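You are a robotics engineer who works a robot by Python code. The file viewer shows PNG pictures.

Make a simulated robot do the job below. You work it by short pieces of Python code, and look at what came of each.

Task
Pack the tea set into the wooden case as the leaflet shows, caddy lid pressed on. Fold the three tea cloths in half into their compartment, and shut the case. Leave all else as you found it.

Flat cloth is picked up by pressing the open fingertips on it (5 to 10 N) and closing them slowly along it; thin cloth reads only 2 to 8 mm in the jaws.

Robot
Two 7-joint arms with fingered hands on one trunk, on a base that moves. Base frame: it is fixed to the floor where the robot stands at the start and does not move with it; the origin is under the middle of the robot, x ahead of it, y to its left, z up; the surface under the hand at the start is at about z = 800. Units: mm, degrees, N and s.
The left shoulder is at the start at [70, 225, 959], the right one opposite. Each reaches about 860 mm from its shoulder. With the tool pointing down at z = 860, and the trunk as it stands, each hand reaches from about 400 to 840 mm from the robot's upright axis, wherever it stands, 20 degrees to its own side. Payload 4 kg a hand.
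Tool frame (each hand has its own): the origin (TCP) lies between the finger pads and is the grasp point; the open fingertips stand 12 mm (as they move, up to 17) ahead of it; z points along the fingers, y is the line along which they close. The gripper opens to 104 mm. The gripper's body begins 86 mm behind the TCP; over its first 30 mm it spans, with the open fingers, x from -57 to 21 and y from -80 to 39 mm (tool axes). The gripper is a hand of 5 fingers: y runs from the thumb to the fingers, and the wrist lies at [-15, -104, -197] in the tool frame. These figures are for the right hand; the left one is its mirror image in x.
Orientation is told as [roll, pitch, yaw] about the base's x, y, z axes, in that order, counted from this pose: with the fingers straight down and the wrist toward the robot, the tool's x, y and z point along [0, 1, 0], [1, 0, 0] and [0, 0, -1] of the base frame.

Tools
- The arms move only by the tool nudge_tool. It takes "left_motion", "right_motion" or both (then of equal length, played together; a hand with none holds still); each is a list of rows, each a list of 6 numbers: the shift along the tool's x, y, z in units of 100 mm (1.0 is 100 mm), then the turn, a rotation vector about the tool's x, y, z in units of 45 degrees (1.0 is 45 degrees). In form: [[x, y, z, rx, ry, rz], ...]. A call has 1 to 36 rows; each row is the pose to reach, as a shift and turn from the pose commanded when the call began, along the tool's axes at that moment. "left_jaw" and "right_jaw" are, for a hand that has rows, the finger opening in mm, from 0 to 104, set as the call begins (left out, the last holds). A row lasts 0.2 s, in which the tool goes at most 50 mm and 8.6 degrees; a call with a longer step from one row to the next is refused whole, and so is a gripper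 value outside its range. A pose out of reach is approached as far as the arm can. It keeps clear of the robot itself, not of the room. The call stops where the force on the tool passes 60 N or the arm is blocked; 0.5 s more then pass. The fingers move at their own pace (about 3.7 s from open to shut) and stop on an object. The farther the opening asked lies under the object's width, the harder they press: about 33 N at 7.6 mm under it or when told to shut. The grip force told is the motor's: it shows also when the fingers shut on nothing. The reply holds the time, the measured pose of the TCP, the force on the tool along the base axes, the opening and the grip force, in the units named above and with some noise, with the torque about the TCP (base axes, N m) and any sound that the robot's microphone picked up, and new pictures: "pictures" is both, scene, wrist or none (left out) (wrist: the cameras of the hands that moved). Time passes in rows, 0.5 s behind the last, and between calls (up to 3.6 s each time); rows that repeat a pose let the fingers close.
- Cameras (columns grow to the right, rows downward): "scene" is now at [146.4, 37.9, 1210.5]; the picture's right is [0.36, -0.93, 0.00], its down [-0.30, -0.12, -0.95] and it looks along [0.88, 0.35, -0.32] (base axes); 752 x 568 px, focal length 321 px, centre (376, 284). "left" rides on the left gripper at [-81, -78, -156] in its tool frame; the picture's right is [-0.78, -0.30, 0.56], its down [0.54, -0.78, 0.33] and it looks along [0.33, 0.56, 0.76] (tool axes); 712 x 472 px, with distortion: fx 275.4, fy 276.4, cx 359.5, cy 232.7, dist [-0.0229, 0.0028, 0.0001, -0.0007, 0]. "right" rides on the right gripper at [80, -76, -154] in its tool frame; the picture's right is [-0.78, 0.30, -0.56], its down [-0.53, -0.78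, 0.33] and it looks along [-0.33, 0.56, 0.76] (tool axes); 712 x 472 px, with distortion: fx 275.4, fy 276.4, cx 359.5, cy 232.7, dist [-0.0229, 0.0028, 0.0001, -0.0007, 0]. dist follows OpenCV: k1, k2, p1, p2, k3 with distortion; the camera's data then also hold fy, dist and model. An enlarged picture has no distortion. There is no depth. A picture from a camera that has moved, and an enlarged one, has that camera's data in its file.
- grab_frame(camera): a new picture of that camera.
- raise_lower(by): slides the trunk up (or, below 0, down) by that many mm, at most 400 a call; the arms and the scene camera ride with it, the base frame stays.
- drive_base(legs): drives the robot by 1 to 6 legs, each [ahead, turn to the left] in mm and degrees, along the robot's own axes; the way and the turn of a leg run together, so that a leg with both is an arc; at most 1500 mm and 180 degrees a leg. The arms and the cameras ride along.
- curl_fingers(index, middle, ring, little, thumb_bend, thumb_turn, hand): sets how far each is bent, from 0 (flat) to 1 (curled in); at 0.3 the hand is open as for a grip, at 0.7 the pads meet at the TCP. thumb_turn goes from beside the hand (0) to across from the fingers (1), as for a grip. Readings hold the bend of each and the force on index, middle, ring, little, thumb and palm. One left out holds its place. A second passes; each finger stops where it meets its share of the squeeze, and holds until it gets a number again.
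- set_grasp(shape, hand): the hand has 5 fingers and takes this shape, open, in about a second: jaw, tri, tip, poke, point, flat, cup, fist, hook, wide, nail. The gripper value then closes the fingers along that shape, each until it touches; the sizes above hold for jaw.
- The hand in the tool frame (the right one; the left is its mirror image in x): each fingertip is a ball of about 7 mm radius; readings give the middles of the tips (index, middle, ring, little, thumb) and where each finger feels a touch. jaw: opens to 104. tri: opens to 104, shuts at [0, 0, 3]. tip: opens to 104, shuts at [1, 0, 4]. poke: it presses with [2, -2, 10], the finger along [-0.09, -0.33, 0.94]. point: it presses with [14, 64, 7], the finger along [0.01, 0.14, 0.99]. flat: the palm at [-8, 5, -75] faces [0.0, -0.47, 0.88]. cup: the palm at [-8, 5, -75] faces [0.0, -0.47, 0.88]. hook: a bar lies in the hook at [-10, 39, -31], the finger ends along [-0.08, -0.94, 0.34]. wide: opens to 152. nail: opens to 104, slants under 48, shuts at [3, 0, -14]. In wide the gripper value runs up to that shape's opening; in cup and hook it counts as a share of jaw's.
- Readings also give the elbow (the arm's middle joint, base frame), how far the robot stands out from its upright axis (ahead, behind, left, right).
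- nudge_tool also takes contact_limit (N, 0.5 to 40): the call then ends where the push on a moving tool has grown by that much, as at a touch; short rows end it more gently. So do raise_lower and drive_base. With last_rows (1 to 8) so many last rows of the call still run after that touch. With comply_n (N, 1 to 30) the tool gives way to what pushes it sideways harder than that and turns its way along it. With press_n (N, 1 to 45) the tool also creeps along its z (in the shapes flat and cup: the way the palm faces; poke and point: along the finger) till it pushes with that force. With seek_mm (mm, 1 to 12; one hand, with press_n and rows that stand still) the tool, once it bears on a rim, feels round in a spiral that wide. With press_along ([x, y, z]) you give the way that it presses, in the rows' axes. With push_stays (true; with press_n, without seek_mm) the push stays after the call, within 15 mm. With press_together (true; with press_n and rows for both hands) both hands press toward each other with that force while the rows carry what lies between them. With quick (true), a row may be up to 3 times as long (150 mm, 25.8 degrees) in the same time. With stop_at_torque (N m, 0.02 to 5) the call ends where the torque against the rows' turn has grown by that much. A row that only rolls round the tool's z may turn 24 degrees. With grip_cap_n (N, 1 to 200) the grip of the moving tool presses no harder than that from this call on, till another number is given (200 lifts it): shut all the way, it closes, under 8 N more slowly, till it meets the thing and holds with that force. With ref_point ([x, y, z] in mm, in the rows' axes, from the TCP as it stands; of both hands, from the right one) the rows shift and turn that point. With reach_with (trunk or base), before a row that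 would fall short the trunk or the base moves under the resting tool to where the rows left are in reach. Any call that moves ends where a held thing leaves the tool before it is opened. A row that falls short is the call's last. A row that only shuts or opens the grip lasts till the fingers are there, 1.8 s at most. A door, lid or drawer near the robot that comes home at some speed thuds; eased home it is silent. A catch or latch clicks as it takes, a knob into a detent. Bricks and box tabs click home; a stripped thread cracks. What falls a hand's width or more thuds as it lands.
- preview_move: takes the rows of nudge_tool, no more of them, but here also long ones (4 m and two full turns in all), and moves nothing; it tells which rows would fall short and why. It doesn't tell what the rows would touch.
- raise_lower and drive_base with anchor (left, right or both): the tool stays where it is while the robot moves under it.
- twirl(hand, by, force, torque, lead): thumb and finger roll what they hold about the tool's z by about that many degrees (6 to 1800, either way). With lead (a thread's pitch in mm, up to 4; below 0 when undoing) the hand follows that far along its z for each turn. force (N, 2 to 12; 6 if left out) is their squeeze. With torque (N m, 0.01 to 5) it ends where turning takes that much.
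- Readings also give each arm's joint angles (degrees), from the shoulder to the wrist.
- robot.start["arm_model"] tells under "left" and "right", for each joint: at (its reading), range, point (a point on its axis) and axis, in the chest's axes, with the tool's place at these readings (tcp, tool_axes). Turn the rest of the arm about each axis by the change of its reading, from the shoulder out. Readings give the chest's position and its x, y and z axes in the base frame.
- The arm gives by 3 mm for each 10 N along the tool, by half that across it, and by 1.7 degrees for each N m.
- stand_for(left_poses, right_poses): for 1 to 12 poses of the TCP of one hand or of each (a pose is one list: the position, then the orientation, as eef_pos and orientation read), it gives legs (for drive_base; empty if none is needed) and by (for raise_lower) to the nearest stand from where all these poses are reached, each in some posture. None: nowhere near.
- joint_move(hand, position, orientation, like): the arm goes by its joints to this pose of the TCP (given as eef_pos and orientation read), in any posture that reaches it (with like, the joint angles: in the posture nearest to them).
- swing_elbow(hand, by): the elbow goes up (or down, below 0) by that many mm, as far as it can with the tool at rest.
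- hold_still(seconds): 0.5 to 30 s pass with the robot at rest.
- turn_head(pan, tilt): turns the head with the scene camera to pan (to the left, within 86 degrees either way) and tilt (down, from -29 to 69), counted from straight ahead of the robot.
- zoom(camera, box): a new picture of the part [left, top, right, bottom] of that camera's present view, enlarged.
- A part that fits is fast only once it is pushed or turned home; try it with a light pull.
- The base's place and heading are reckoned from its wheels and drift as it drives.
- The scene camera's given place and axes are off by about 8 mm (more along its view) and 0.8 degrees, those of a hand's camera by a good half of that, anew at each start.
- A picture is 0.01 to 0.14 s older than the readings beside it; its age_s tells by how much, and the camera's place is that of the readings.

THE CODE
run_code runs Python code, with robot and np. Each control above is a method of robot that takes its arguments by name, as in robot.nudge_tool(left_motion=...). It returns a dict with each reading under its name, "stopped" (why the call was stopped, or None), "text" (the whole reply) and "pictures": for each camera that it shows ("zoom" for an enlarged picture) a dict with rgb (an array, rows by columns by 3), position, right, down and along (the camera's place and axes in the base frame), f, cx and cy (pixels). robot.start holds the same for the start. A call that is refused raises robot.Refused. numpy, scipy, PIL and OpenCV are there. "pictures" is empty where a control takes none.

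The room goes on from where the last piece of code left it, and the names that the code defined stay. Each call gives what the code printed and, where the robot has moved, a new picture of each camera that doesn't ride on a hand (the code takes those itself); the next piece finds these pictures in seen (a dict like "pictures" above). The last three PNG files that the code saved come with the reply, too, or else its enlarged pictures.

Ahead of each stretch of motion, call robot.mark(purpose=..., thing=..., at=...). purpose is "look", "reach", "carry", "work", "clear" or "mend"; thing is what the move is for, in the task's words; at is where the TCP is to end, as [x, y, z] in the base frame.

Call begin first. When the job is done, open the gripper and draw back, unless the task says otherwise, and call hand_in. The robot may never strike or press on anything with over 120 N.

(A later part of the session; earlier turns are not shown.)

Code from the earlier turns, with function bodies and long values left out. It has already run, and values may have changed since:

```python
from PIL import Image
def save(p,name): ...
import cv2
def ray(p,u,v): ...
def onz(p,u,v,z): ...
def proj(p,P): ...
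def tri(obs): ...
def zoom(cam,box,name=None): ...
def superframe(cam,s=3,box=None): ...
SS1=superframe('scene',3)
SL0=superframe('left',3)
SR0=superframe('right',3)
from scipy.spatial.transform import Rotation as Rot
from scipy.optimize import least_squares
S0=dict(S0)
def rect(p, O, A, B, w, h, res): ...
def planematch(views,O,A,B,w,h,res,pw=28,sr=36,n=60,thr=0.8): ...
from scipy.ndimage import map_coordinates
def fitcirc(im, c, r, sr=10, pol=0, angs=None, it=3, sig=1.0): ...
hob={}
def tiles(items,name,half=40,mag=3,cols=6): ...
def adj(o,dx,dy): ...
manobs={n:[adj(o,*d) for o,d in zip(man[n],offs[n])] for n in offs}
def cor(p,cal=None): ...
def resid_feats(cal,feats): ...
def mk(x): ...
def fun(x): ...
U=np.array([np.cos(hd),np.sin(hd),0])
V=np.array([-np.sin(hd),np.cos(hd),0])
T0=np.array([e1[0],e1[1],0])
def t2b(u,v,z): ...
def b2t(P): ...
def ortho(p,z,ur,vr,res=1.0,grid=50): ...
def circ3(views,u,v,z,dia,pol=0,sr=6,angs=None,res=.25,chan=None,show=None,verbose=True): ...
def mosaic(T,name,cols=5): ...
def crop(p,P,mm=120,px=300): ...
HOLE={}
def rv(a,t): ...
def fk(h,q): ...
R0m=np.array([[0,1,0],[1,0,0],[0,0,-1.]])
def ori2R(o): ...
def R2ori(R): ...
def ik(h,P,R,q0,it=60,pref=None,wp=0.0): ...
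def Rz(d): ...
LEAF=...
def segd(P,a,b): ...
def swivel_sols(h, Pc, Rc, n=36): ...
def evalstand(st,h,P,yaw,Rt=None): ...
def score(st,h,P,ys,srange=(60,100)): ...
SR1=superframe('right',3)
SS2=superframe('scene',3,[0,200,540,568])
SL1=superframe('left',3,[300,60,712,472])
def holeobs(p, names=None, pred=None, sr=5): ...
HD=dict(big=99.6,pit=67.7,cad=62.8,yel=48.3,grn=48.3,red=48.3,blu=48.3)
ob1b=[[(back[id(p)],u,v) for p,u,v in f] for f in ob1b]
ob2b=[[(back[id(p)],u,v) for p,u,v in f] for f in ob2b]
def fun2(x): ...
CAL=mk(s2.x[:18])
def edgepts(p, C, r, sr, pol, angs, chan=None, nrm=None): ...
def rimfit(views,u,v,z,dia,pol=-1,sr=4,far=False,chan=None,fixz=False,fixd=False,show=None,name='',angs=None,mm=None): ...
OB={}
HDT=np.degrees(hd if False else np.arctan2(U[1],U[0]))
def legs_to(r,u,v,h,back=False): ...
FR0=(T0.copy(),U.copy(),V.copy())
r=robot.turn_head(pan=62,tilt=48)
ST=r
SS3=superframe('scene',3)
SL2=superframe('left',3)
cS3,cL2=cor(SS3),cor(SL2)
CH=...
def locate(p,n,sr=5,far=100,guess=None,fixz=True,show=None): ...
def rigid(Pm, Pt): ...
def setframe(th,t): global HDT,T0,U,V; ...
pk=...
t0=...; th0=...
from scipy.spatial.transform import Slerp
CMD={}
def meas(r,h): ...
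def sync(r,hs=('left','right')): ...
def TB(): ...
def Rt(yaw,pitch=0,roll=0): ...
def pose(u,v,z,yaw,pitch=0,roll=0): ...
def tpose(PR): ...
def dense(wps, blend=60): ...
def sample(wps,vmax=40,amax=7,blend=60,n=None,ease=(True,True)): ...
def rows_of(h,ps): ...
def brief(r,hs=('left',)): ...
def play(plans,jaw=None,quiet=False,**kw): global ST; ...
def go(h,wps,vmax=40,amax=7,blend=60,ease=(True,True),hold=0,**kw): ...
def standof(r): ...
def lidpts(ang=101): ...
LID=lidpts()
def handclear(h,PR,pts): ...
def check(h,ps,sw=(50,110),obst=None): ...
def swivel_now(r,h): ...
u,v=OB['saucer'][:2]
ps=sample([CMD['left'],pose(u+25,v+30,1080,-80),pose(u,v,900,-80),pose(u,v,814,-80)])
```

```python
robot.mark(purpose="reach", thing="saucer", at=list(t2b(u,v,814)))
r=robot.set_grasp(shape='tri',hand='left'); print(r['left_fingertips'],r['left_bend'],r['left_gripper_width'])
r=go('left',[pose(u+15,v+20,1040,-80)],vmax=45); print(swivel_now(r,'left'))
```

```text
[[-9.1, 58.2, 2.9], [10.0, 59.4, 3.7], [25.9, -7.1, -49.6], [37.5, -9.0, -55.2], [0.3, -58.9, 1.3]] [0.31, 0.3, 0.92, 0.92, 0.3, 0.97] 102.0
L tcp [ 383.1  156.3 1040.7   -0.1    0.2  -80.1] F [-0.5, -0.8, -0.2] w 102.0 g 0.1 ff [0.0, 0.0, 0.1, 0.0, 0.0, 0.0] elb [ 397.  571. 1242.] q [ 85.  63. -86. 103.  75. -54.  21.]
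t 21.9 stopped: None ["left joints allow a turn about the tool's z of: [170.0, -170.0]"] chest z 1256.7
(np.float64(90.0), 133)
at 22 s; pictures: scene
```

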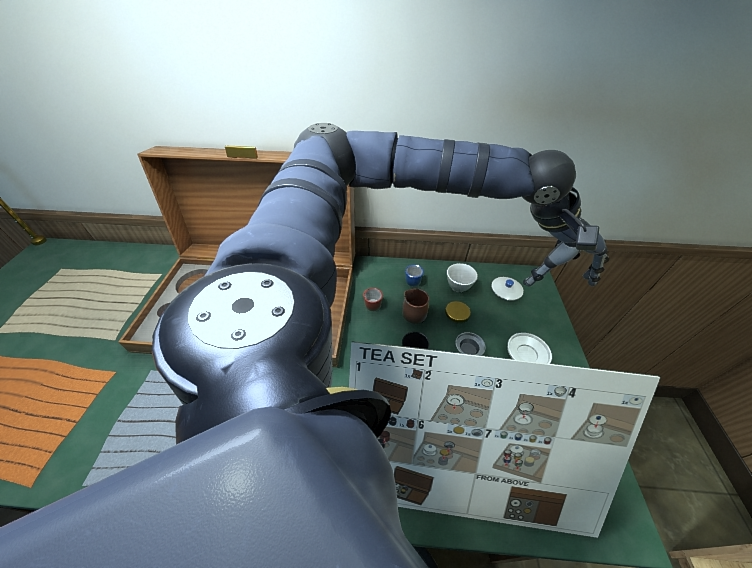

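```python
def boxfor(cam,pts,pad=15):
    g=robot.grab_frame(camera=cam)['pictures'][cam];g=dict(g);g['cam']=cam;c=cor(g);c.pop('dist',None)
    uv=proj(c,np.array(pts));return [*(uv.min(0)-pad),*(uv.max(0)+pad)]
def ring(o,extra=8): return [t2b(o[0]+(o[3]/2+extra)*np.cos(a),o[1]+(o[3]/2+extra)*np.sin(a),o[2]) for a in np.linspace(0,6.28,12)]
def small(p,name,w=800):
    k=w/p['rgb'].shape[1]; Image.fromarray(cv2.resize(p['rgb'],None,fx=k,fy=k,interpolation=cv2.INTER_AREA)).save(name)
LV=[]  # left views for hand-eye
a=superframe('left',2);LV.append(a)
r=go('left',[pose(u,v,875,-80)],vmax=40); print(swivel_now(r,'left'))
b=superframe('left',2);LV.append(b)
small(a,'z0.png',712);small(b,'z1.png',900)
for p in (a,b): locate(cor(p),'saucer')
```

```text
L tcp [368.4 135.4 875.6  -0.1   0.2 -80.1] F [-0.7, 0.8, 2.7] w 102.0 g 0.1 ff [0.0, 0.1, 0.0, 0.0, 0.0, 0.0] elb [ 386.  532. 1178.] q [ 68.  54. -92.  92.  58. -37.  29.]
t 23.8 stopped: None ["left joints allow a turn about the tool's z of: [10.0, -180.0]"] chest z 1258.3
(np.float64(84.0), 98)
saucer c [368.5 135.7 814. ] dia 97.0 med 0.01 in 1.00 n 67
saucer c [369.4 135.3 814. ] dia 97.7 med 0.09 in 0.98 n 47
at 24 s; pictures: scene, z0.png, z1.png
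```

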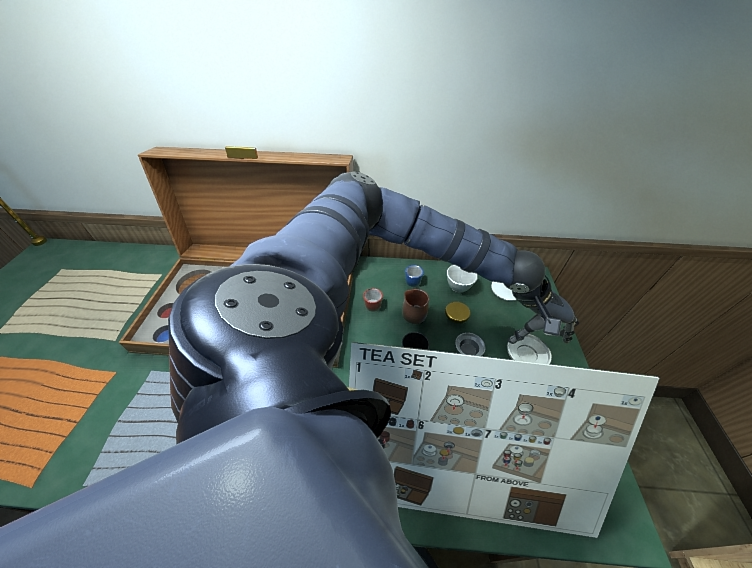

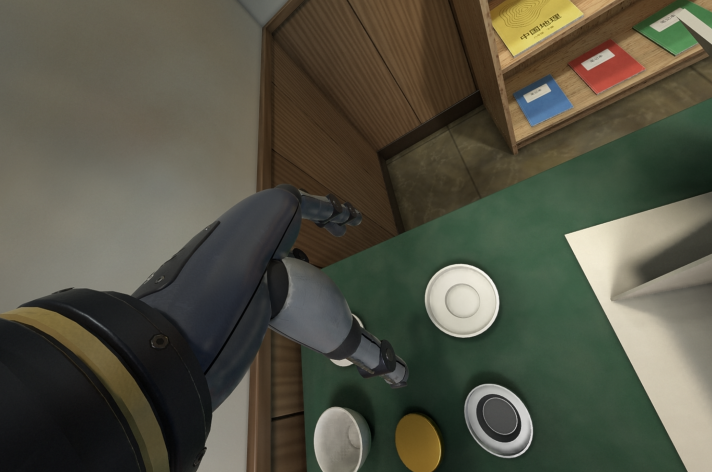

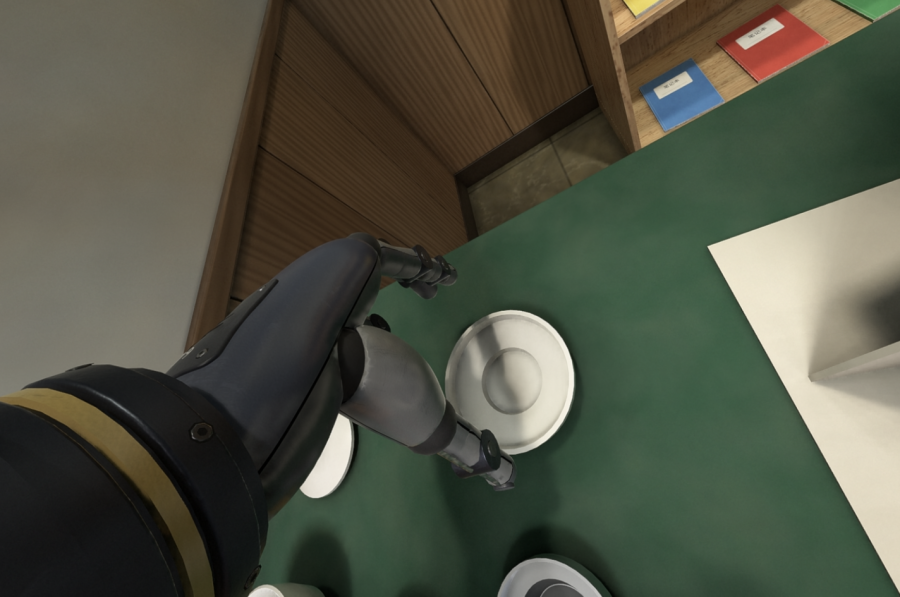

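```python
def tipsb(r,h):
    P,R=meas(r,h);return P+np.array(r[h+'_fingertips'])@R.T
def tipview(c,P,mm=50,px=300):
    im=crop(c,P,mm,px).copy();cv2.circle(im,(px//2,px//2),int(7*px/mm),(255,0,255),1,cv2.LINE_AA);return im
tp=tipsb(ST,'left')
zl=zoom('left',[300,170,420,400]);zl=dict(zl,cam='left')
zs=zoom('scene',[480,290,600,380]);zs=dict(zs,cam='scene')
zl=superframe('left',4,[300,170,430,400])
T=[tipview(cor(p),tp[i]) for p in (zl,zs) for i in (0,1,4)]
mosaic(T,'z0.png',3); save(zs,'z1.png')
```

```text
at 24 s; pictures: z0.png, z1.png
```

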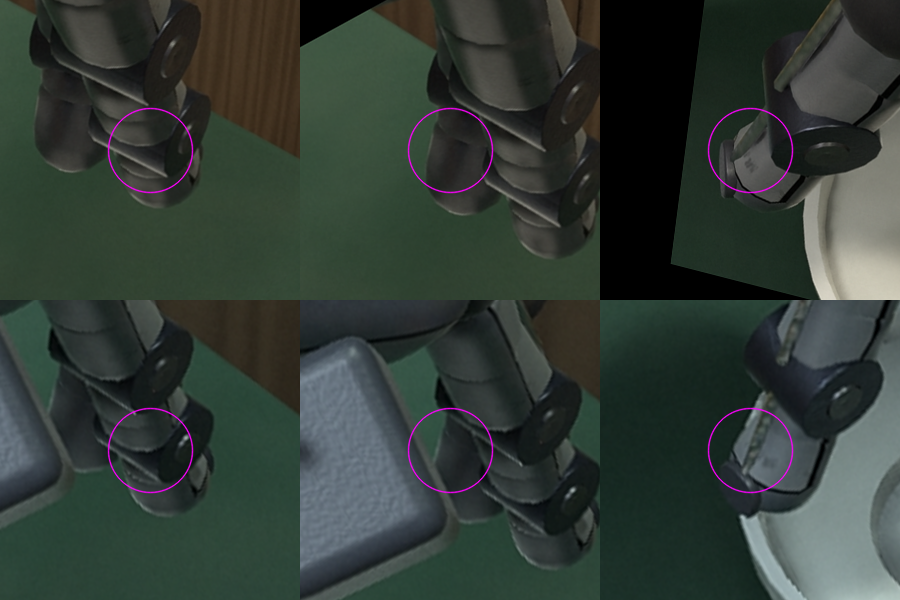

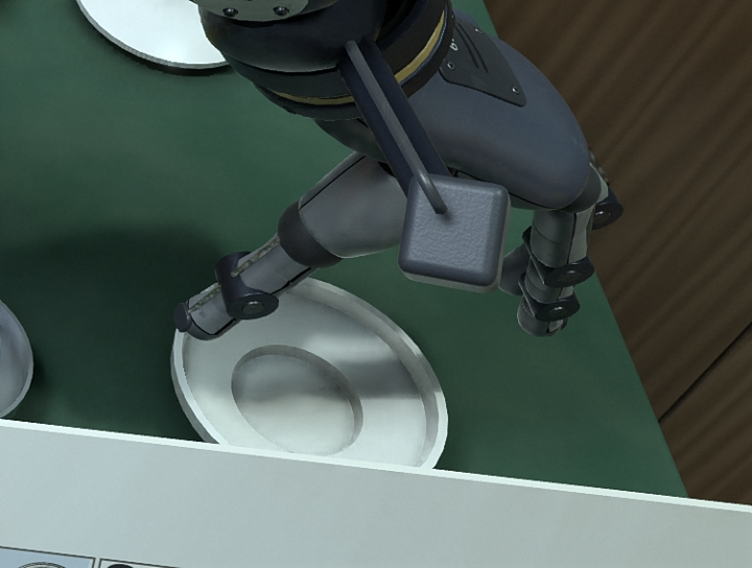

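```python
import io,contextlib
def quiet(f,*a,**k):
    b=io.StringIO()
    with contextlib.redirect_stdout(b): o=f(*a,**k)
    return o,b.getvalue()
def useframe(F):
    global T0,U,V,HDT
    T0,U,V=[x.copy() for x in F];HDT=np.degrees(np.arctan2(U[1],U[0]))
FR1=(T0.copy(),U.copy(),V.copy())
def rimobs(p,ns):
    c=cor(p);o={}
    for n in ns:
        try: x,txt_=quiet(locate,c,n,sr=4)
        except Exception as e: continue
        w=txt_.split();fr=float(w[-3]);nn=int(w[-1])
        if fr>.9 and nn>=45 and abs(x[3]-OB[n][3])<1.6: o[n]=(p,*proj(c,t2b(*x[:3]))[0])
    return o
robs={}
allr=['saucer','glid','bowl','gold','red','blue','pitcher','strainer','green','yellow']
useframe(FR0)
for p in (SR0,SL0,SS2,SR1,SL1):
    p['fr']=0;o=rimobs(p,allr);print(p['cam'],list(o))
    for n in o: robs.setdefault(n,[]).append(o[n])
for p in (S0,SS1): p['fr']=0
useframe(FR1)
for p in (SS3,SL2,LV[0],LV[1]):
    p['fr']=1;o=rimobs(p,allr);print(p['cam'],list(o))
    for n in o: robs.setdefault(n,[]).append(o[n])
def BA(feats,frames,x0=None,nf=12):
    vs=[];
    for f in feats:
        for p,_,_ in f:
            if not any(p is q for q in vs): vs.append(p)
    vi={id(p):k for k,p in enumerate(vs)};nv=len(vs);nfr=len(frames)-1
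    ob=np.array([(i,vi[id(p)],(u-p['cx'])/p['f'],(v-p['cy'])/p['f'],p['f']) for i,f in enumerate(feats) for p,u,v in f]);I=ob[:,0].astype(int);J=ob[:,1].astype(int)
    wt=np.array([(1/0.00035 if p['f']>500 else 1/0.001) for f in feats for p,u,v in f])
    def f(x,ret=False):
        cal=mk(x[:18]);Cs=[];Rs=[]
        for k,p in enumerate(vs):
            c=cor(p,cal);t0,uu,vv=frames[p['fr']];M=np.array([uu,vv,[0,0,1.]]);C=M@(c['position']-t0);R=M@np.c_[c['right'],c['down'],c['along']]
            if p['fr']>0:
                d=x[18+3*(p['fr']-1):21+3*(p['fr']-1)];C=Rz(-d[2])@(C-[d[0],d[1],0]);R=Rz(-d[2])@R
            e=x[18+3*nfr+6*k:24+3*nfr+6*k];Cs.append(C+e[:3]);Rs.append(R@Rot.from_rotvec(np.radians(e[3:])).as_matrix())
        Cs=np.array(Cs)[J];Rs=np.array(Rs)[J];D=np.einsum('nij,nj->ni',Rs,np.c_[ob[:,2:4],np.ones(len(ob))]);D/=np.linalg.norm(D,axis=1)[:,None]
        M=(np.eye(3)-D[:,:,None]*D[:,None,:])*(wt**2)[:,None,None];A_=np.zeros((len(feats),3,3));b_=np.zeros((len(feats),3));np.add.at(A_,I,M);np.add.at(b_,I,np.einsum('nij,nj->ni',M,Cs))
        X=np.linalg.solve(A_,b_[...,None])[...,0];q=np.einsum('nji,nj->ni',Rs,X[I]-Cs);r=((q[:,:2]/q[:,2:]-ob[:,2:4])*wt[:,None]).ravel()
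        if ret: return X,r
        return np.r_[np.sign(r)*np.sqrt(np.log1p(r*r)),x[:18]/sigc,x[18+3*nfr:]/np.tile([.5,.5,.5,.05,.05,.05],nv)]
    x=np.r_[CAL['scene'],CAL['left'],CAL['right'],np.zeros(3*nfr+6*nv)]
    s=least_squares(f,x,max_nfev=60);X,r=f(s.x,True);sd=np.sqrt(np.diag(np.linalg.inv(s.jac.T@s.jac)))
    np.set_printoptions(precision=2);print(mk(s.x[:18]),s.x[18:18+3*nfr]);print('sd',sd[:18]);print('res',np.median(np.abs(r)),np.percentile(np.abs(r),90));print(np.abs(s.x[18+3*nfr:].reshape(-1,6)).max(0));np.set_printoptions(precision=1)
    return s.x,X
sigc=np.array([6,6,9,.6,.6,.6]+[3.5,3.5,5,.35,.35,.35]*2)
FE=ob1b+ob2b+list(manobs.values())+list(hob.values())+[f for f in robs.values() if len(f)>1]
x,X=BA(FE,[FR0,FR1])
for n,P in zip(list(manobs)+list(hob)+[n for n in robs if len(robs[n])>1],X[len(ob1b)+len(ob2b):]): print(n,P,end='; ')
```

```text
right ['gold', 'red', 'blue', 'pitcher', 'strainer', 'green', 'yellow']
numpy/_core/fromnumeric.py:3860: RuntimeWarning: Mean of empty slice.
  return _methods._mean(a, axis=axis, dtype=dtype,
numpy/_core/_methods.py:144: RuntimeWarning: invalid value encountered in scalar divide
  ret = ret.dtype.type(ret / rcount)
code22:38: RuntimeWarning: Mean of empty slice.
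  print(name,'c',x[:3],'dia %.1f'%(2*x[3]),'med %.2f in %.2f n %d'%(np.median(e),(e<.6).mean(),len(e)))
left ['red', 'blue', 'pitcher', 'green', 'yellow']
scene ['saucer', 'glid', 'bowl', 'gold', 'red', 'blue', 'pitcher', 'strainer', 'yellow']
right ['saucer', 'glid', 'bowl', 'gold', 'red', 'blue', 'pitcher', 'strainer', 'green', 'yellow']
left ['bowl', 'gold', 'red', 'blue', 'pitcher', 'green', 'yellow']
scene ['saucer', 'glid', 'bowl', 'gold', 'red', 'blue', 'pitcher', 'strainer']
left ['saucer', 'glid', 'bowl', 'gold', 'red', 'blue', 'pitcher', 'strainer', 'green']
left ['saucer', 'bowl', 'strainer']
left ['saucer']
{'scene': array([-3.25, -0.7 , -0.96,  0.6 ,  0.79,  0.12]), 'left': array([-0.59, -2.59, -6.41, -0.07, -0.05, -0.48]), 'right': array([ -4.39,   0.74, -10.42,   0.02,  -0.04,   0.3 ])} [-1.75 -0.05 -0.05]
sd [0.75 1.82 1.56 0.06 0.13 0.1  1.56 1.32 1.83 0.09 0.08 0.12 1.39 1.16 1.98 0.1  0.07 0.12]
res 0.15179884075560862 0.629515373010544
[0.19 0.22 0.29 0.02 0.03 0.02]
clothFR [257.6 685.8 798.8]; clothNR [ 35.3 684.4 797.5]; clothFL [258.1 985.2 798.8]; leafBL [ 53.7 522.5 801.3]; big [505.6 990.  822.1]; pit [520.2 868.1 822. ]; cad [434.4 867.7 822. ]; yel [407.8 945.4 822.2]; grn [341.1 909.1 822.1]; red [ 407.5 1015.5  822.2]; blu [340.7 989.1 822.3]; gold [475.7 288.2 812.9]; red [485.7 507.6 839.6]; blue [581.4 402.3 840.2]; pitcher [465.7 398.9 863.8]; strainer [372.4 270.7 818.9]; green [310.2 493.4 839.9]; yellow [202.7 589.2 840.4]; saucer [369.5 136.5 817.7]; glid [573.4 143.  805.6]; bowl [572.1 275.9 850.2];
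at 24 s; pictures: none, as the robot has not moved
```

```python
def adopt(x,X):
    global CAL,FR1
    CAL=mk(x[:18]);useframe(FR1);setframe(x[20],x[18:20]);FR1=(T0.copy(),U.copy(),V.copy())
    k=len(ob1b)+len(ob2b)+len(manobs)
    for n,P in zip(hob,X[k:k+len(hob)]): HOLE[n]=P.copy()
    for n,P in zip([n for n in robs if len(robs[n])>1],X[k+len(hob):]): OB[n][:3]=P
old=OB['strainer'].copy();adopt(x,X);OB['caddy'][:3]+=OB['strainer'][:3]-old[:3];OB['knob'][:3]=OB['glid'][:3]+[0,0,23.3];ZT=797
o=locate(cor(LV[1]),'saucer');locate(cor(LV[0]),'saucer')
Rg=Rt(-80);P=t2b(o[0],o[1],817.3)+Rg@np.array([0.3,-0.8,0])
r=go('left',[(P+[0,0,20],Rg)],vmax=25,jaw=104,ease=(True,False),quiet=True)
r=go('left',[(P,Rg)],vmax=5,contact_limit=5,ease=(False,True))
c=superframe('left',2,[250,130,560,440]);small(c,'z0.png',620);locate(cor(c),'saucer');print(r['left_fingertips'])
```

```text
saucer c [369.5 136.4 817.7] dia 96.6 med 0.08 in 1.00 n 47
saucer c [369.2 136.5 817.7] dia 96.4 med 0.01 in 1.00 n 67
L tcp [369.7 136.6 818.2  -0.1   0.2 -80. ] F [0.4, -0.5, -1.8] w 102.0 g 0.0 ff [0.0, 0.1, 0.0, 0.0, 0.1, 0.1] elb [ 379.  520. 1154.] q [ 63.  50. -94.  85.  54. -30.  30.]
t 26.2 stopped: None ["left joints allow a turn about the tool's z of: [0.0, -160.0]"] chest z 1258.9
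saucer c [369.  137.1 817.7] dia 97.2 med 0.10 in 1.00 n 35
[[-9.1, 58.2, 2.9], [10.0, 59.4, 3.7], [25.0, -6.8, -55.2], [36.1, -7.6, -62.5], [0.5, -61.2, 2.8]]
at 26 s; pictures: scene, z0.png
```

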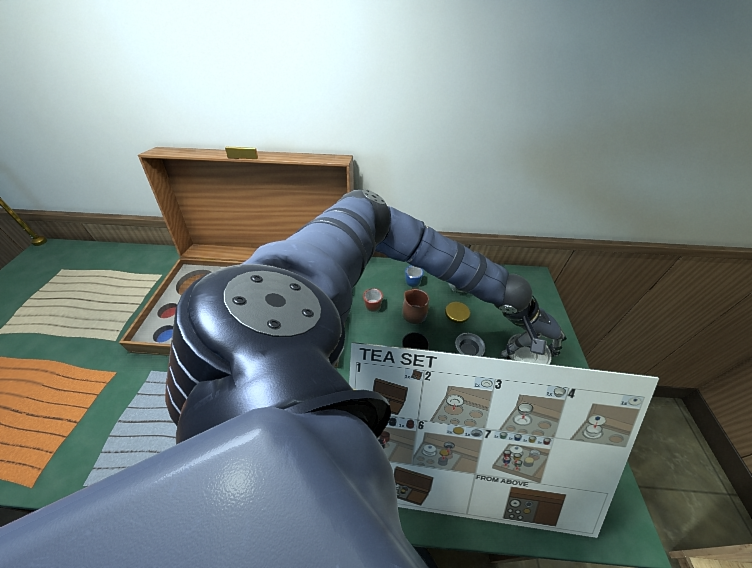

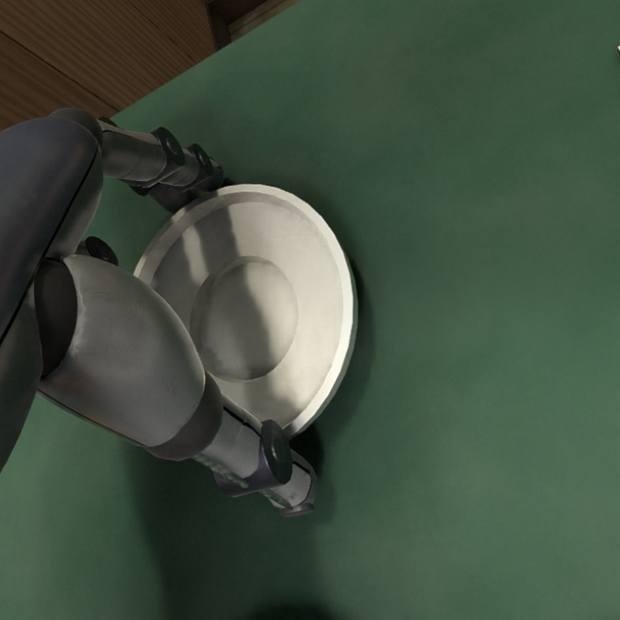

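```python
def grip(h,w,cap=None,n=2,**kw):
    if cap is not None: kw['grip_cap_n']=cap
    r=play({h:[CMD[h]]*n},jaw=w,**kw);print(r[h+'_fingertips']);return r
robot.mark(purpose="carry", thing="saucer", at=list(t2b(*HOLE['big'][:2],834)))
r=grip('left',80,cap=10)
c=superframe('left',2,[250,130,560,440]);small(c,'z0.png',620);o=locate(cor(c),'saucer',fixz=False)
def intool(o,r=None,h='left'):
    P,R=meas(r or ST,h);return R.T@(t2b(*o[:3])-P)
print(intool(o),intool(locate(cor(c),'saucer')))
```

```text
L tcp [369.1 136.3 817.8  -0.1   0.2 -80. ] F [1.0, -1.0, -0.7] w 88.8 g 10.8 ff [5.9, 4.7, 0.1, 0.0, 10.5, 0.0] elb [ 379.  520. 1153.] q [ 63.  50. -94.  85.  54. -30.  31.]
t 27.7 stopped: None ["left joints allow a turn about the tool's z of: [0.0, -160.0]"] chest z 1258.9
[[-9.0, 50.4, 3.9], [9.0, 51.3, 4.1], [25.2, -7.5, -62.1], [35.6, -6.4, -68.7], [0.3, -51.2, 4.0]]
saucer c [272.4 198.9 979.1] dia 0.0 med 0.00 in 1.00 n 29
saucer c [369.6 136.4 817.7] dia 100.3 med 0.31 in 0.78 n 49
[ -84.6  -79.  -160.9] [ 0.5 -0.   0.1]
at 28 s; pictures: scene, z0.png
```

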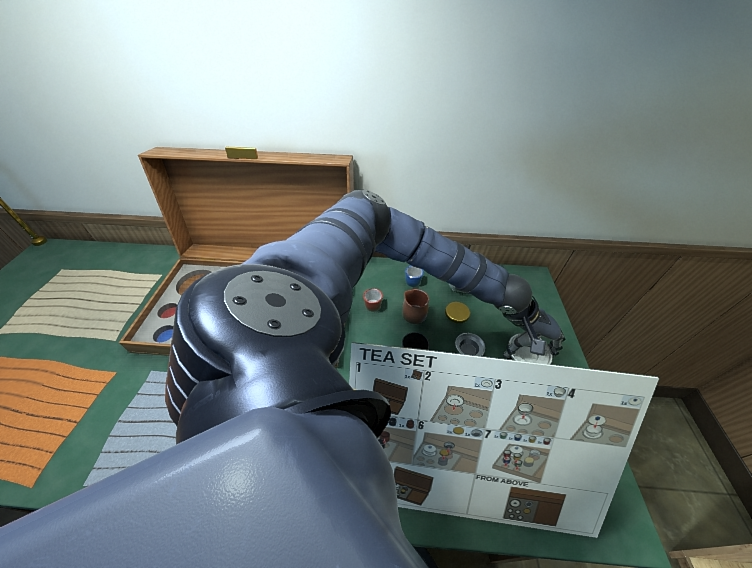

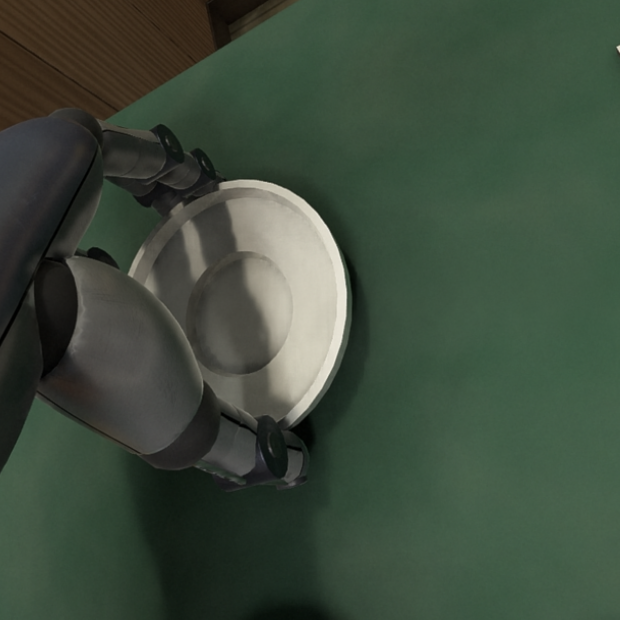

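```python
def ring3(views,C,n,r,pol=-1,sr=4,angs=None,chan=None,show=None,free_r=False,name='',fixn=False,it=4,mm=None):
    # general 3D circle in base frame; angs measured from direction away from first camera
    C=np.array(C,float);n=np.array(n,float)/np.linalg.norm(n);r0=r
    def basis(C,n):
        a=C-views[0]['position'];a-=n*(a@n);a/=np.linalg.norm(a);return a,np.cross(n,a)
    for k in range(it):
        a,b=basis(C,n);E=[]
        for p in views:
            th=np.radians(np.arange(0,360,3.) if angs is None else np.array(angs,float));rr=r+np.arange(-sr,sr+1e-6,.1);d=np.outer(np.cos(th),a)+np.outer(np.sin(th),b)
            uv=proj(p,(C+d[:,None,:]*rr[None,:,None]).reshape(-1,3)).reshape(len(th),len(rr),2)
            im=cv2.GaussianBlur(p['rgb'].astype(np.float32),(0,0),.8)
            v=np.stack([map_coordinates(im[...,c],[uv[...,1]-.5,uv[...,0]-.5],order=1,mode='nearest') for c in range(3)],-1)
            from scipy.ndimage import gaussian_filter1d
            g=gaussian_filter1d(v,1.5,axis=1,order=1);g=np.linalg.norm(g,axis=2) if pol==0 else pol*(g.mean(2) if chan is None else g@np.array(chan,float))
            kk=g.argmax(1);w=g.max(1);ok=(kk>0)&(kk<len(rr)-1)&(w>.3*np.median(w));e=uv[np.arange(len(th)),kk][ok]
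            E.append((p,e,((e[:,0:1]-p['cx'])/p['f'])*p['right']+((e[:,1:2]-p['cy'])/p['f'])*p['down']+p['along']))
        def f(x):
            nn=n+x[3]*a/100+x[4]*b/100;nn/=np.linalg.norm(nn);o=[]
            for p,e,D in E:
                P=p['position']+D*(((x[:3]-p['position'])@nn)/(D@nn))[:,None];o.append(np.linalg.norm(P-x[:3],axis=1)-x[5])
            return np.r_[np.concatenate(o),(x[5]-r0)*(.01 if free_r else 100),x[3:5]*(100 if fixn else .02)]
        s=least_squares(f,np.r_[C,0,0,r],loss='cauchy',f_scale=.3);C=s.x[:3];n=n+s.x[3]*a/100+s.x[4]*b/100;n/=np.linalg.norm(n);r=s.x[5];sr=max(1,sr*.6)
    e=np.abs(s.fun[:-3]);nt=TB().T@n
    print(name,'c',b2t(C),'tilt u,v',np.degrees(nt[:2]),'dia %.1f med %.2f in %.2f n %d'%(2*r,np.median(e),(e<.5).mean(),len(e)))
    if show is not None:
        a,b=basis(C,n)
        for p,e,D in E:
            h=(mm or 2*r+30)/2;N=400;res=2*h/N;im=rect(p,C+h*a+h*b,-b,-a,N,N,res).copy()
            for t in np.radians(np.arange(0,360,6)): cv2.circle(im,(int(round(N/2-.5+r/res*np.cos(t))),int(round(N/2-.5+r/res*np.sin(t)))),1,(255,0,255),-1)
            show.append(im)
    return C,n,r
c=superframe('left',3,[290,190,450,400]);sh=[]
C,n,_=ring3([cor(c)],t2b(369.5,136.4,820),[0,0,1],48.4,angs=np.r_[-170:-65:2.,-30:25:2.],show=sh,name='outer')
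C2,n2,_=ring3([cor(c)],t2b(369.5,136.4,820),[0,0,1],48.4,angs=np.r_[-170:-65:2.,-30:25:2.],fixn=True,name='level')
zs=dict(zoom('scene',[490,310,580,378]),cam='scene');save(zs,'z1.png')
mosaic(sh+[cv2.resize(c['rgb'],(305,400))[:, :300].copy() if False else cv2.resize(c['rgb'][30:590,:480],(400,400))],'z0.png',2)
```

```text
outer c [370.5 133.3 816.4] tilt u,v [-0.1 -0. ] dia 96.8 med 0.01 in 1.00 n 59
level c [370.4 133.5 816.7] tilt u,v [-0. -0.] dia 96.8 med 0.01 in 1.00 n 59
at 28 s; pictures: z1.png, z0.png
```

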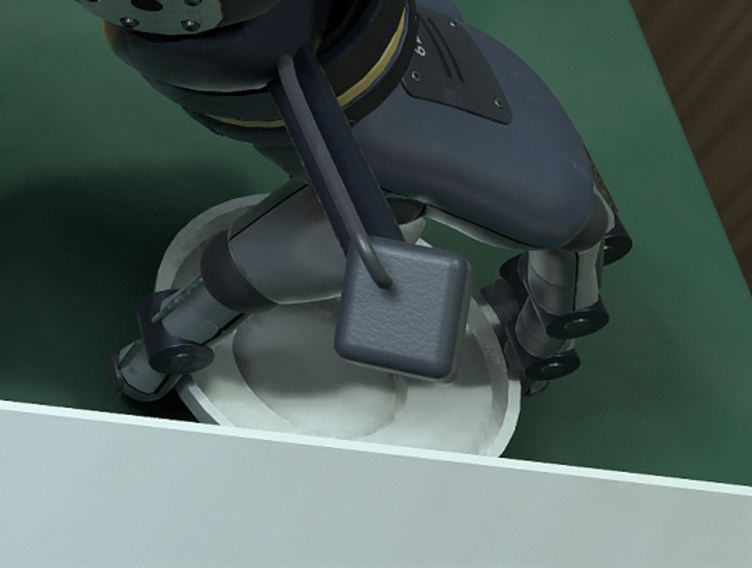

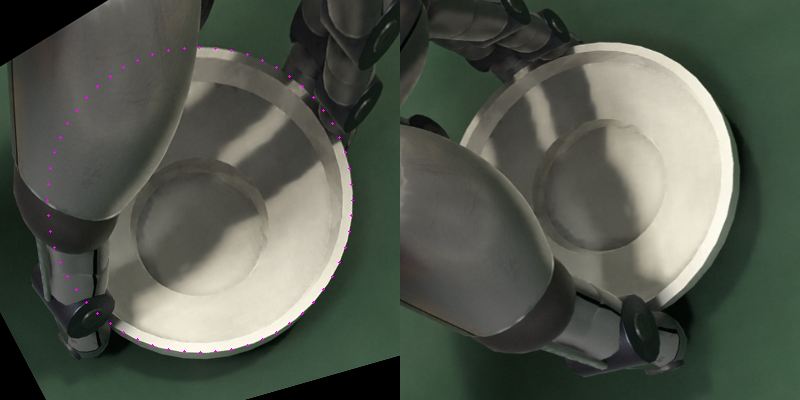

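```python
print('in tool',meas(ST,'left')[1].T@(C-meas(ST,'left')[0]))
hu,hv=HOLE['big'][:2];u,v=tpose(CMD['left'])[:2]
w=[pose(u,v,925,-80),pose(440,480,935,-35),pose(hu-15,hv-15,915,42),pose(hu-3,hv-3,875,45)]
ps=sample([CMD['left']]+w,vmax=42,amax=7,blend=[0,50,150,40,0]);check('left',ps)
r=play({'left':ps});print(r['left_fingertips'],swivel_now(r,'left'))
d=superframe('left',2);d['fr']=1;LV.append(d);small(d,'z0.png',900)
```

```text
in tool [0.9 3.2 1.4]
rows 27 hand clear 30 (row 26) arm by swivel {60: 120, 80: 90, 100: 53} reach 320 539
L tcp [502.8 986.2 875.7   0.1   0.2  45.1] F [4.8, -2.0, -0.2] w 87.8 g 9.9 ff [6.1, 4.3, 0.0, 0.0, 10.3, 0.0] elb [ 225.  846. 1304.] q [  69.  122. -134.   73.   63.  -17.   92.]
t 33.6 stopped: None ["left joints allow a turn about the tool's z of: [30.0, -70.0]"] chest z 1258.4
[[-10.1, 50.7, 3.6], [8.3, 51.6, 3.7], [24.8, -4.8, -66.1], [37.0, -5.8, -71.4], [-0.5, -52.2, 3.5]] (np.float64(30.0), 179)
at 34 s; pictures: scene, z0.png
```

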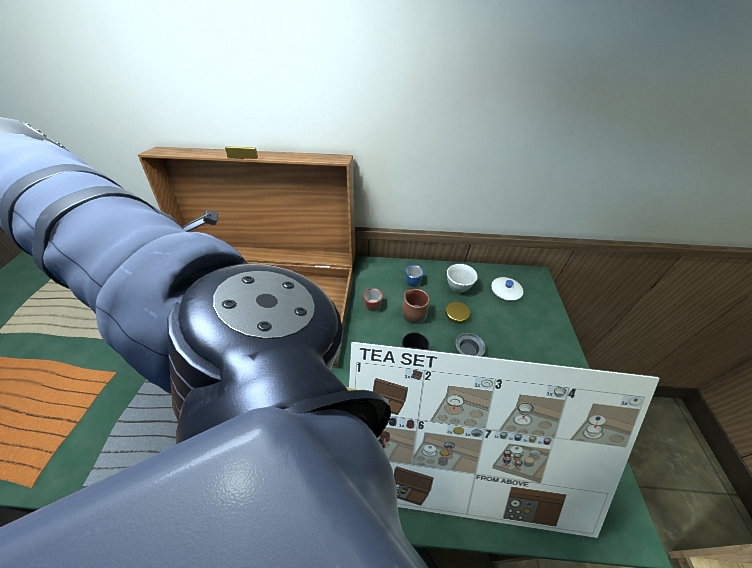

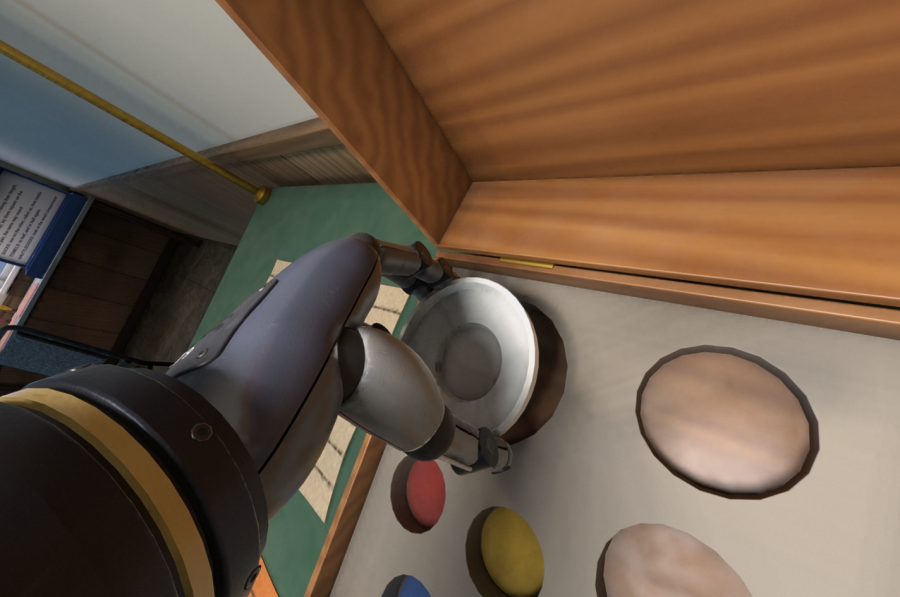

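```python
def holefit(c,n,angs=None,sr=5,show=None):
    return rimfit([c],*HOLE[n],HD[n],pol=1,sr=sr,fixz=True,angs=angs,name=n,show=show)
cd=cor(d);sh=[];hm={}
for n,a in (('pit',None),('yel',None),('red',None),('big',np.arange(-150,-40,2.))):
    hm[n]=holefit(cd,n,a,show=sh);print('   d',hm[n][:2]-HOLE[n][:2])
mosaic(sh,'z0.png',4)
P,R=meas(ST,'left');sh=[]
c=superframe('left',3,[290,190,470,400])
C,n,_=ring3([cor(c)],P+R@[.9,3.2,1.4],[0,0,1],48.4,angs=np.r_[-170:-65:2.,-30:25:2.],show=sh,name='outer',sr=3);print(R.T@(C-P))
mosaic(sh,'z1.png',1)
```

```text
pit c [521.7 870.4 822. ] dia 68.6 med 0.10 in 1.00 n 120
   d [1.4 2.3]
yel c [409.3 947.6 822.2] dia 49.0 med 0.10 in 1.00 n 89
   d [1.4 2.2]
red c [ 408.7 1017.6  822.2] dia 48.8 med 0.09 in 1.00 n 101
   d [1.2 2.1]
big c [506.9 992.1 822.1] dia 100.0 med 0.13 in 1.00 n 53
   d [1.3 2.1]
outer c [503.1 986.  879.4] tilt u,v [0.4 1.8] dia 96.8 med 0.01 in 1.00 n 52
[-0.4  0.1 -3.7]
at 34 s; pictures: z0.png, z1.png
```

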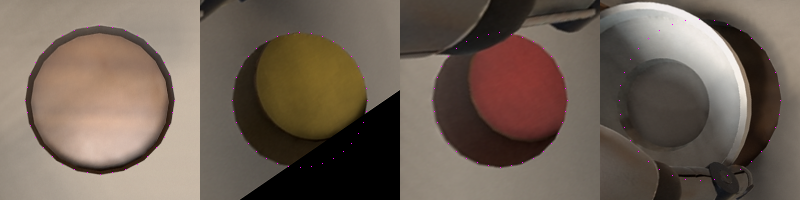

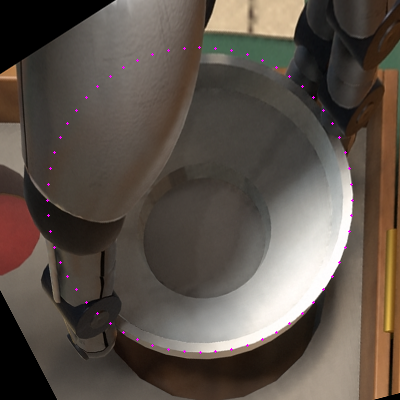

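```python
for n in hm: hob[n].append((d,*proj(cd,t2b(*hm[n][:3]))[0]))
def rerunBA():
    FE=ob1b+ob2b+list(manobs.values())+list(hob.values())+[f for f in robs.values() if len(f)>1]
    old=OB['strainer'].copy();x,X=BA(FE,[FR0,FR1]);adopt(x,X);OB['caddy'][:3]+=OB['strainer'][:3]-old[:3];OB['knob'][:3]=OB['glid'][:3]+[0,0,23.3]
    print(HOLE);print(OB)
rerunBA();HD.update(big=100,pit=68.3,cad=63.3,yel=48.8,red=48.8,grn=48.8,blu=48.8)
cd=cor(d)
for n,a in (('pit',None),('yel',None),('big',np.arange(-150,-40,2.))): hm[n]=holefit(cd,n,a)
C,n,_=ring3([cor(c)],C,n,48.4,angs=np.r_[-170:-65:2.,-30:25:2.],name='outer',sr=2);print(R.T@(C-P))
Cw,nw,_=ring3([cor(c)],C-11*n,n,23.5,pol=1,fixn=True,name='well',sr=2,angs=np.r_[-180:30:3.]);print(R.T@(Cw-P))
```

```text
{'scene': array([-3.48, -1.02, -1.92,  0.63,  0.69,  0.07]), 'left': array([-1.51, -1.45, -7.53, -0.1 , -0.1 , -0.56]), 'right': array([ -4.76,   0.45, -11.82,   0.09,  -0.06,   0.23])} [ 1.03  0.36 -0.01]
sd [0.66 1.76 1.42 0.05 0.08 0.08 1.3  0.86 1.65 0.07 0.05 0.08 1.3  1.04 1.72 0.07 0.06 0.09]
res 0.15855188788271857 0.619841597434398
[0.25 0.2  0.31 0.01 0.02 0.02]
{'big': array([504. , 991.6, 823. ]), 'pit': array([519. , 869.8, 822.9]), 'cad': array([433. , 869.2, 822.9]), 'yel': array([406.3, 946.9, 823. ]), 'grn': array([339.6, 910.4, 823. ]), 'red': array([ 405.8, 1016.9,  823.1]), 'blu': array([339. , 990.5, 823.1])}
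{'saucer': array([369.4, 137.6, 818.3,  97.2]), 'glid': array([573.5, 144.4, 806.3,  84.8]), 'knob': array([573.5, 144.4, 829.6,  20.1]), 'bowl': array([571.8, 277.4, 851. ,  81. ]), 'strainer': array([372. , 271.8, 819.7,  68.8]), 'gold': array([475.4, 289.5, 813.6,  61. ]), 'caddy': array([340.2, 403.1, 859.7,  60.4]), 'pitcher': array([465.1, 400.2, 864.6,  60. ]), 'green': array([309.4, 494.5, 840.7,  49.4]), 'red': array([485. , 509.1, 840.4,  49.8]), 'blue': array([580.9, 403.9, 841.1,  49.5]), 'yellow': array([201.8, 590.1, 841.2,  49.4])}
pit c [519.1 870.  822.9] dia 68.6 med 0.10 in 1.00 n 120
yel c [406.5 947.1 823. ] dia 49.0 med 0.09 in 1.00 n 89
big c [504.1 991.6 823. ] dia 100.0 med 0.11 in 1.00 n 53
Traceback (most recent call last):
  File "code37", line 10, in <module>
    C,n,_=ring3([cor(c)],C,n,48.4,angs=np.r_[-170:-65:2.,-30:25:2.],name='outer',sr=2);print(R.T@(C-P))
          ~~~~~^^^^^^^^^^^^^^^^^^^^^^^^^^^^^^^^^^^^^^^^^^^^^^^^^^^^^^^^^^^^^^^^^^^^^^^
  File "code34", line 4, in ring3
    C=np.array(C,float);n=np.array(n,float)/np.linalg.norm(n);r0=r
                          ~~~~~~~~^^^^^^^^^
ValueError: could not convert string to float: 'big'
at 34 s; pictures: none, as the robot has not moved
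```

```python
ZT=798;ZF=823;ZFL=805.6
sh=[]
C,nn,_=ring3([cor(c)],C,[0,0,1],48.4,angs=np.r_[-170:-65:2.,-30:25:2.],name='outer',sr=3);print(R.T@(C-P),R.T@nn)
Ci,ni,ri=ring3([cor(c)],C,nn,45.3,pol=1,angs=np.r_[-170:-65:2.,-30:25:2.],name='inner',sr=1.5,show=sh);print(R.T@(Ci-P))
Cw,nw,_=ring3([cor(c)],C-11*nn,nn,23.5,pol=1,fixn=True,name='well',sr=2,angs=np.r_[-180:-10:3.],show=sh);print(R.T@(Cw-P))
# same fits on the saucer while it stood on the table
cb=cor(LV[1])
Cb,nb,_=ring3([cb],t2b(*OB['saucer'][:3]),[0,0,1],48.4,angs=np.r_[-170:25:2.],name='table outer',sr=2)
ring3([cb],Cb,nb,45.3,pol=1,angs=np.r_[-170:25:2.],name='table inner',sr=1.5)
ring3([cb],Cb-11*nb,nb,23.5,pol=1,fixn=True,name='table well',sr=2,angs=np.r_[-180:-10:3.])
mosaic(sh,'z0.png',2)
```

```text
outer c [499.7 984.1 883.1] tilt u,v [0.9 2.3] dia 96.8 med 0.01 in 1.00 n 52
[ 0.2 -2.7 -7.4] [ 0.  0. -1.]
inner c [499.4 983.1 882.9] tilt u,v [-1.3  3.6] dia 90.6 med 0.08 in 0.93 n 60
[-0.3 -3.6 -7.2]
well c [500.6 981.9 872.7] tilt u,v [0.9 2.3] dia 47.0 med 0.01 in 1.00 n 37
[-2.  -3.5  3. ]
table outer c [369.9 136.9 817.4] tilt u,v [-0.3 -0.1] dia 96.8 med 0.02 in 1.00 n 76
table inner c [369.9 137.2 817.6] tilt u,v [0.2 0.1] dia 90.6 med 0.02 in 1.00 n 71
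table well c [369.4 137.4 806.1] tilt u,v [-0.3 -0.1] dia 47.0 med 0.01 in 1.00 n 52
at 34 s; pictures: z0.png
```

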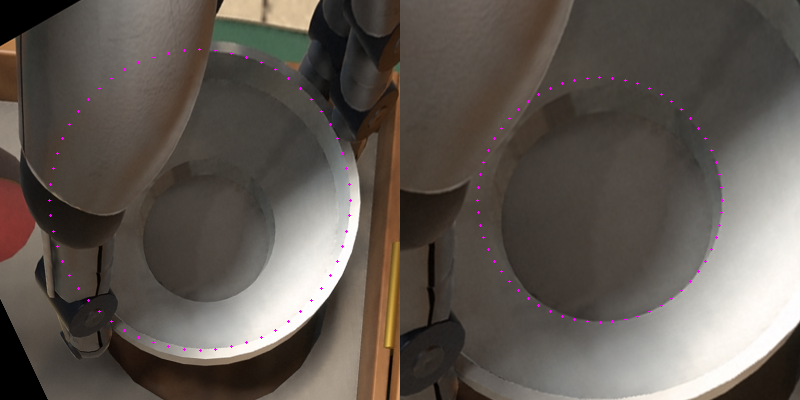

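```python
from scipy.ndimage import gaussian_filter1d
def bodyfit(p,C,n,parts,sr=2,it=4,show=None,name='',tiltw=.02,mm=None,gam=.6):
    # parts: list of (dz, r, pol, angs, chan); joint rigid fit in one view
    C=np.array(C,float);n=np.array(n,float)/np.linalg.norm(n)
    im=cv2.GaussianBlur((p['rgb'].astype(np.float32)/255)**gam*255,(0,0),1.)
    def basis(C,n):
        a=C-p['position'];a-=n*(a@n);a/=np.linalg.norm(a);return a,np.cross(n,a)
    for k in range(it):
        a,b=basis(C,n);E=[]
        for dz,r,pol,angs,chan in parts:
            th=np.radians(angs);rr=r+np.arange(-sr,sr+1e-6,.05);d=np.outer(np.cos(th),a)+np.outer(np.sin(th),b)
            uv=proj(p,(C+dz*n+d[:,None,:]*rr[None,:,None]).reshape(-1,3)).reshape(len(th),len(rr),2)
            v=np.stack([map_coordinates(im[...,c],[uv[...,1]-.5,uv[...,0]-.5],order=1,mode='nearest') for c in range(3)],-1)
            g=gaussian_filter1d(v,2,axis=1,order=1);g=np.linalg.norm(g,axis=2) if pol==0 else pol*(g.mean(2) if chan is None else g@np.array(chan,float))
            kk=g.argmax(1);w=g.max(1);ok=(kk>0)&(kk<len(rr)-1)&(w>.1*np.median(w));e=uv[np.arange(len(th)),kk][ok]
            E.append((dz,r,e,((e[:,0:1]-p['cx'])/p['f'])*p['right']+((e[:,1:2]-p['cy'])/p['f'])*p['down']+p['along']))
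        def f(x):
            nn=n+x[3]*a/100+x[4]*b/100;nn/=np.linalg.norm(nn);o=[]
            for dz,r,e,D in E:
                c=x[:3]+dz*nn;P=p['position']+D*(((c-p['position'])@nn)/(D@nn))[:,None];o.append(np.linalg.norm(P-c,axis=1)-r)
            return np.r_[np.concatenate(o),nn[:2]*100*tiltw]
        s=least_squares(f,np.r_[C,0,0],loss='cauchy',f_scale=.25);C=s.x[:3];n=n+s.x[3]*a/100+s.x[4]*b/100;n/=np.linalg.norm(n);sr=max(.8,sr*.6)
    e=np.abs(s.fun[:-2]);sd=np.sqrt(np.diag(np.linalg.inv(s.jac.T@s.jac)))*.15
    print(name,'c',b2t(C),'tilt u,v',np.degrees((TB().T@n)[:2]),'med %.2f in %.2f n %d'%(np.median(e),(e<.4).mean(),len(e)),'sd',sd[:3].round(2))
    if show is not None:
        a,b=basis(C,n);h=(mm or 2*max(q[1] for q in parts)+24)/2;N=560;res=2*h/N;O=C+h*a+h*b
        o=(((rect(p,O,-b,-a,N,N,res)/255.)**gam)*255).astype(np.uint8).copy()
        def put(P,col,rad):
            D=P-p['position'];Q=p['position']+D*(((C-p['position'])@n)/(D@n))[:,None]
            for q in Q: cv2.circle(o,(int(round(-(q-O)@b/res-.5)),int(round(-(q-O)@a/res-.5))),rad,col,-1)
        for dz,r,e,D in E:
            t=np.radians(np.arange(0,360,5));put(C+dz*n+r*(np.outer(np.cos(t),a)+np.outer(np.sin(t),b)),(255,0,255),1);put(p['position']+D*100,(0,255,0),0)
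        show.append(o)
    return C,n
c=superframe('left',5,[300,200,450,380]);sh=[]
SAU=[(0,48.4,-1,np.r_[-175:-60:1.5,-35:25:1.],None),(0,45.3,1,np.r_[-175:-60:1.5,-35:25:1.],None),(-11.4,23.5,1,np.r_[-200:-80:3.],None)]
C1,n1=bodyfit(cor(c),P+R@[0,-1,-5],[0,0,1],SAU,sr=2.5,show=sh);print(R.T@(C1-P))
C1,n1=bodyfit(cor(c),C,nn,SAU,sr=1.5,show=sh);print(R.T@(C1-P))
mosaic(sh,'z0.png',2)
```

```text
c [501.1 987.7 874.4] tilt u,v [-3.6 -3.8] med 0.19 in 0.72 n 250 sd [0.2 0.2 0.3]
[1.7 0.9 1.3]
 c [499.6 983.7 882.2] tilt u,v [-0.9  3.4] med 0.12 in 0.80 n 259 sd [0.1 0.2 0.3]
[-0.1 -3.  -6.5]
at 34 s; pictures: z0.png
```

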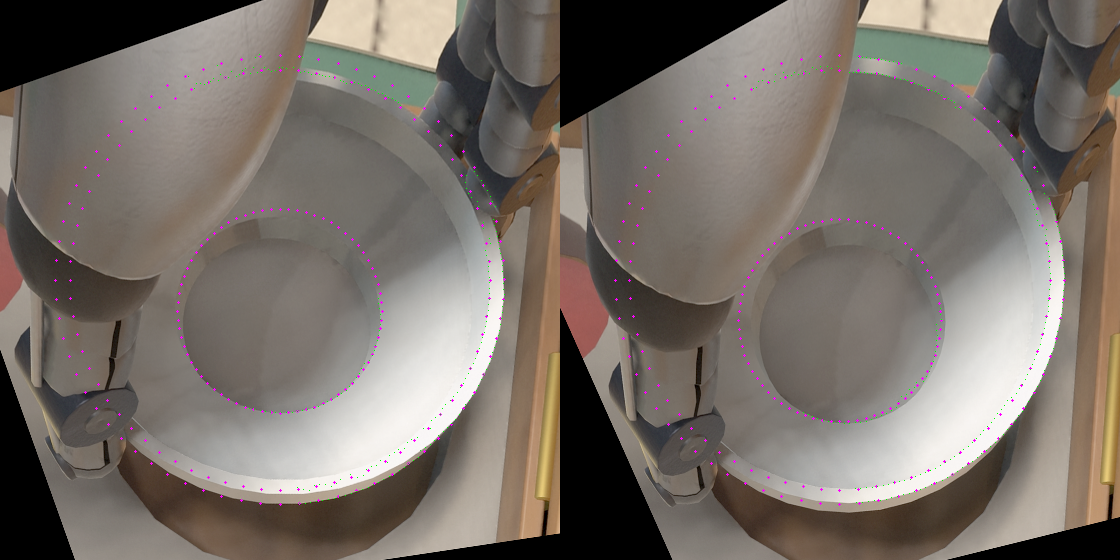

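```python
import os,glob
fs=sorted(glob.glob('**/*',recursive=True),key=os.path.getmtime);print(len(fs),fs[-45:])
```

```text
442 ['pics/205_zoom.png', 'pics/009_zoom.json', 'pics/186_zoom.json', 'pics/079_zoom.json', 'pics/091_zoom.json', 'pics/053_zoom.json', 'pics/034_zoom.png', 'pics/217_zoom.png', 'pics/028_zoom.json', 'pics/162_zoom.png', 'pics/210_zoom.png', 'pics/054_zoom.png', 'pics/085_zoom.png', 'pics/161_zoom.json', 'pics/202_zoom.png', 'pics/114_zoom.json', 'pics/019_zoom.png', 'pics/209_zoom.png', 'pics/072_right.png', 'pics/213_zoom.png', 'pics/144_zoom.png', 'pics/181_scene.json', 'pics/026_zoom.png', 'pics/156_scene.json', 'pics/146_zoom.png', 'pics/005_zoom.json', 'pics/015_zoom.png', 'pics/124_zoom.png', 'pics/178_zoom.png', 'pics/001_scene.json', 'pics/068_zoom.json', 'pics/000_right.json', 'pics/125_zoom.json', 'pics/086_zoom.png', 'pics/149_zoom.png', 'pics/131_zoom.json', 'pics/031_zoom.png', 'pics/123_zoom.png', 'printed.txt', 'l.png', 'r.png', 'z2.png', 'z1.png', 'pics', 'z0.png']
at 34 s; pictures: none, as the robot has not moved
```

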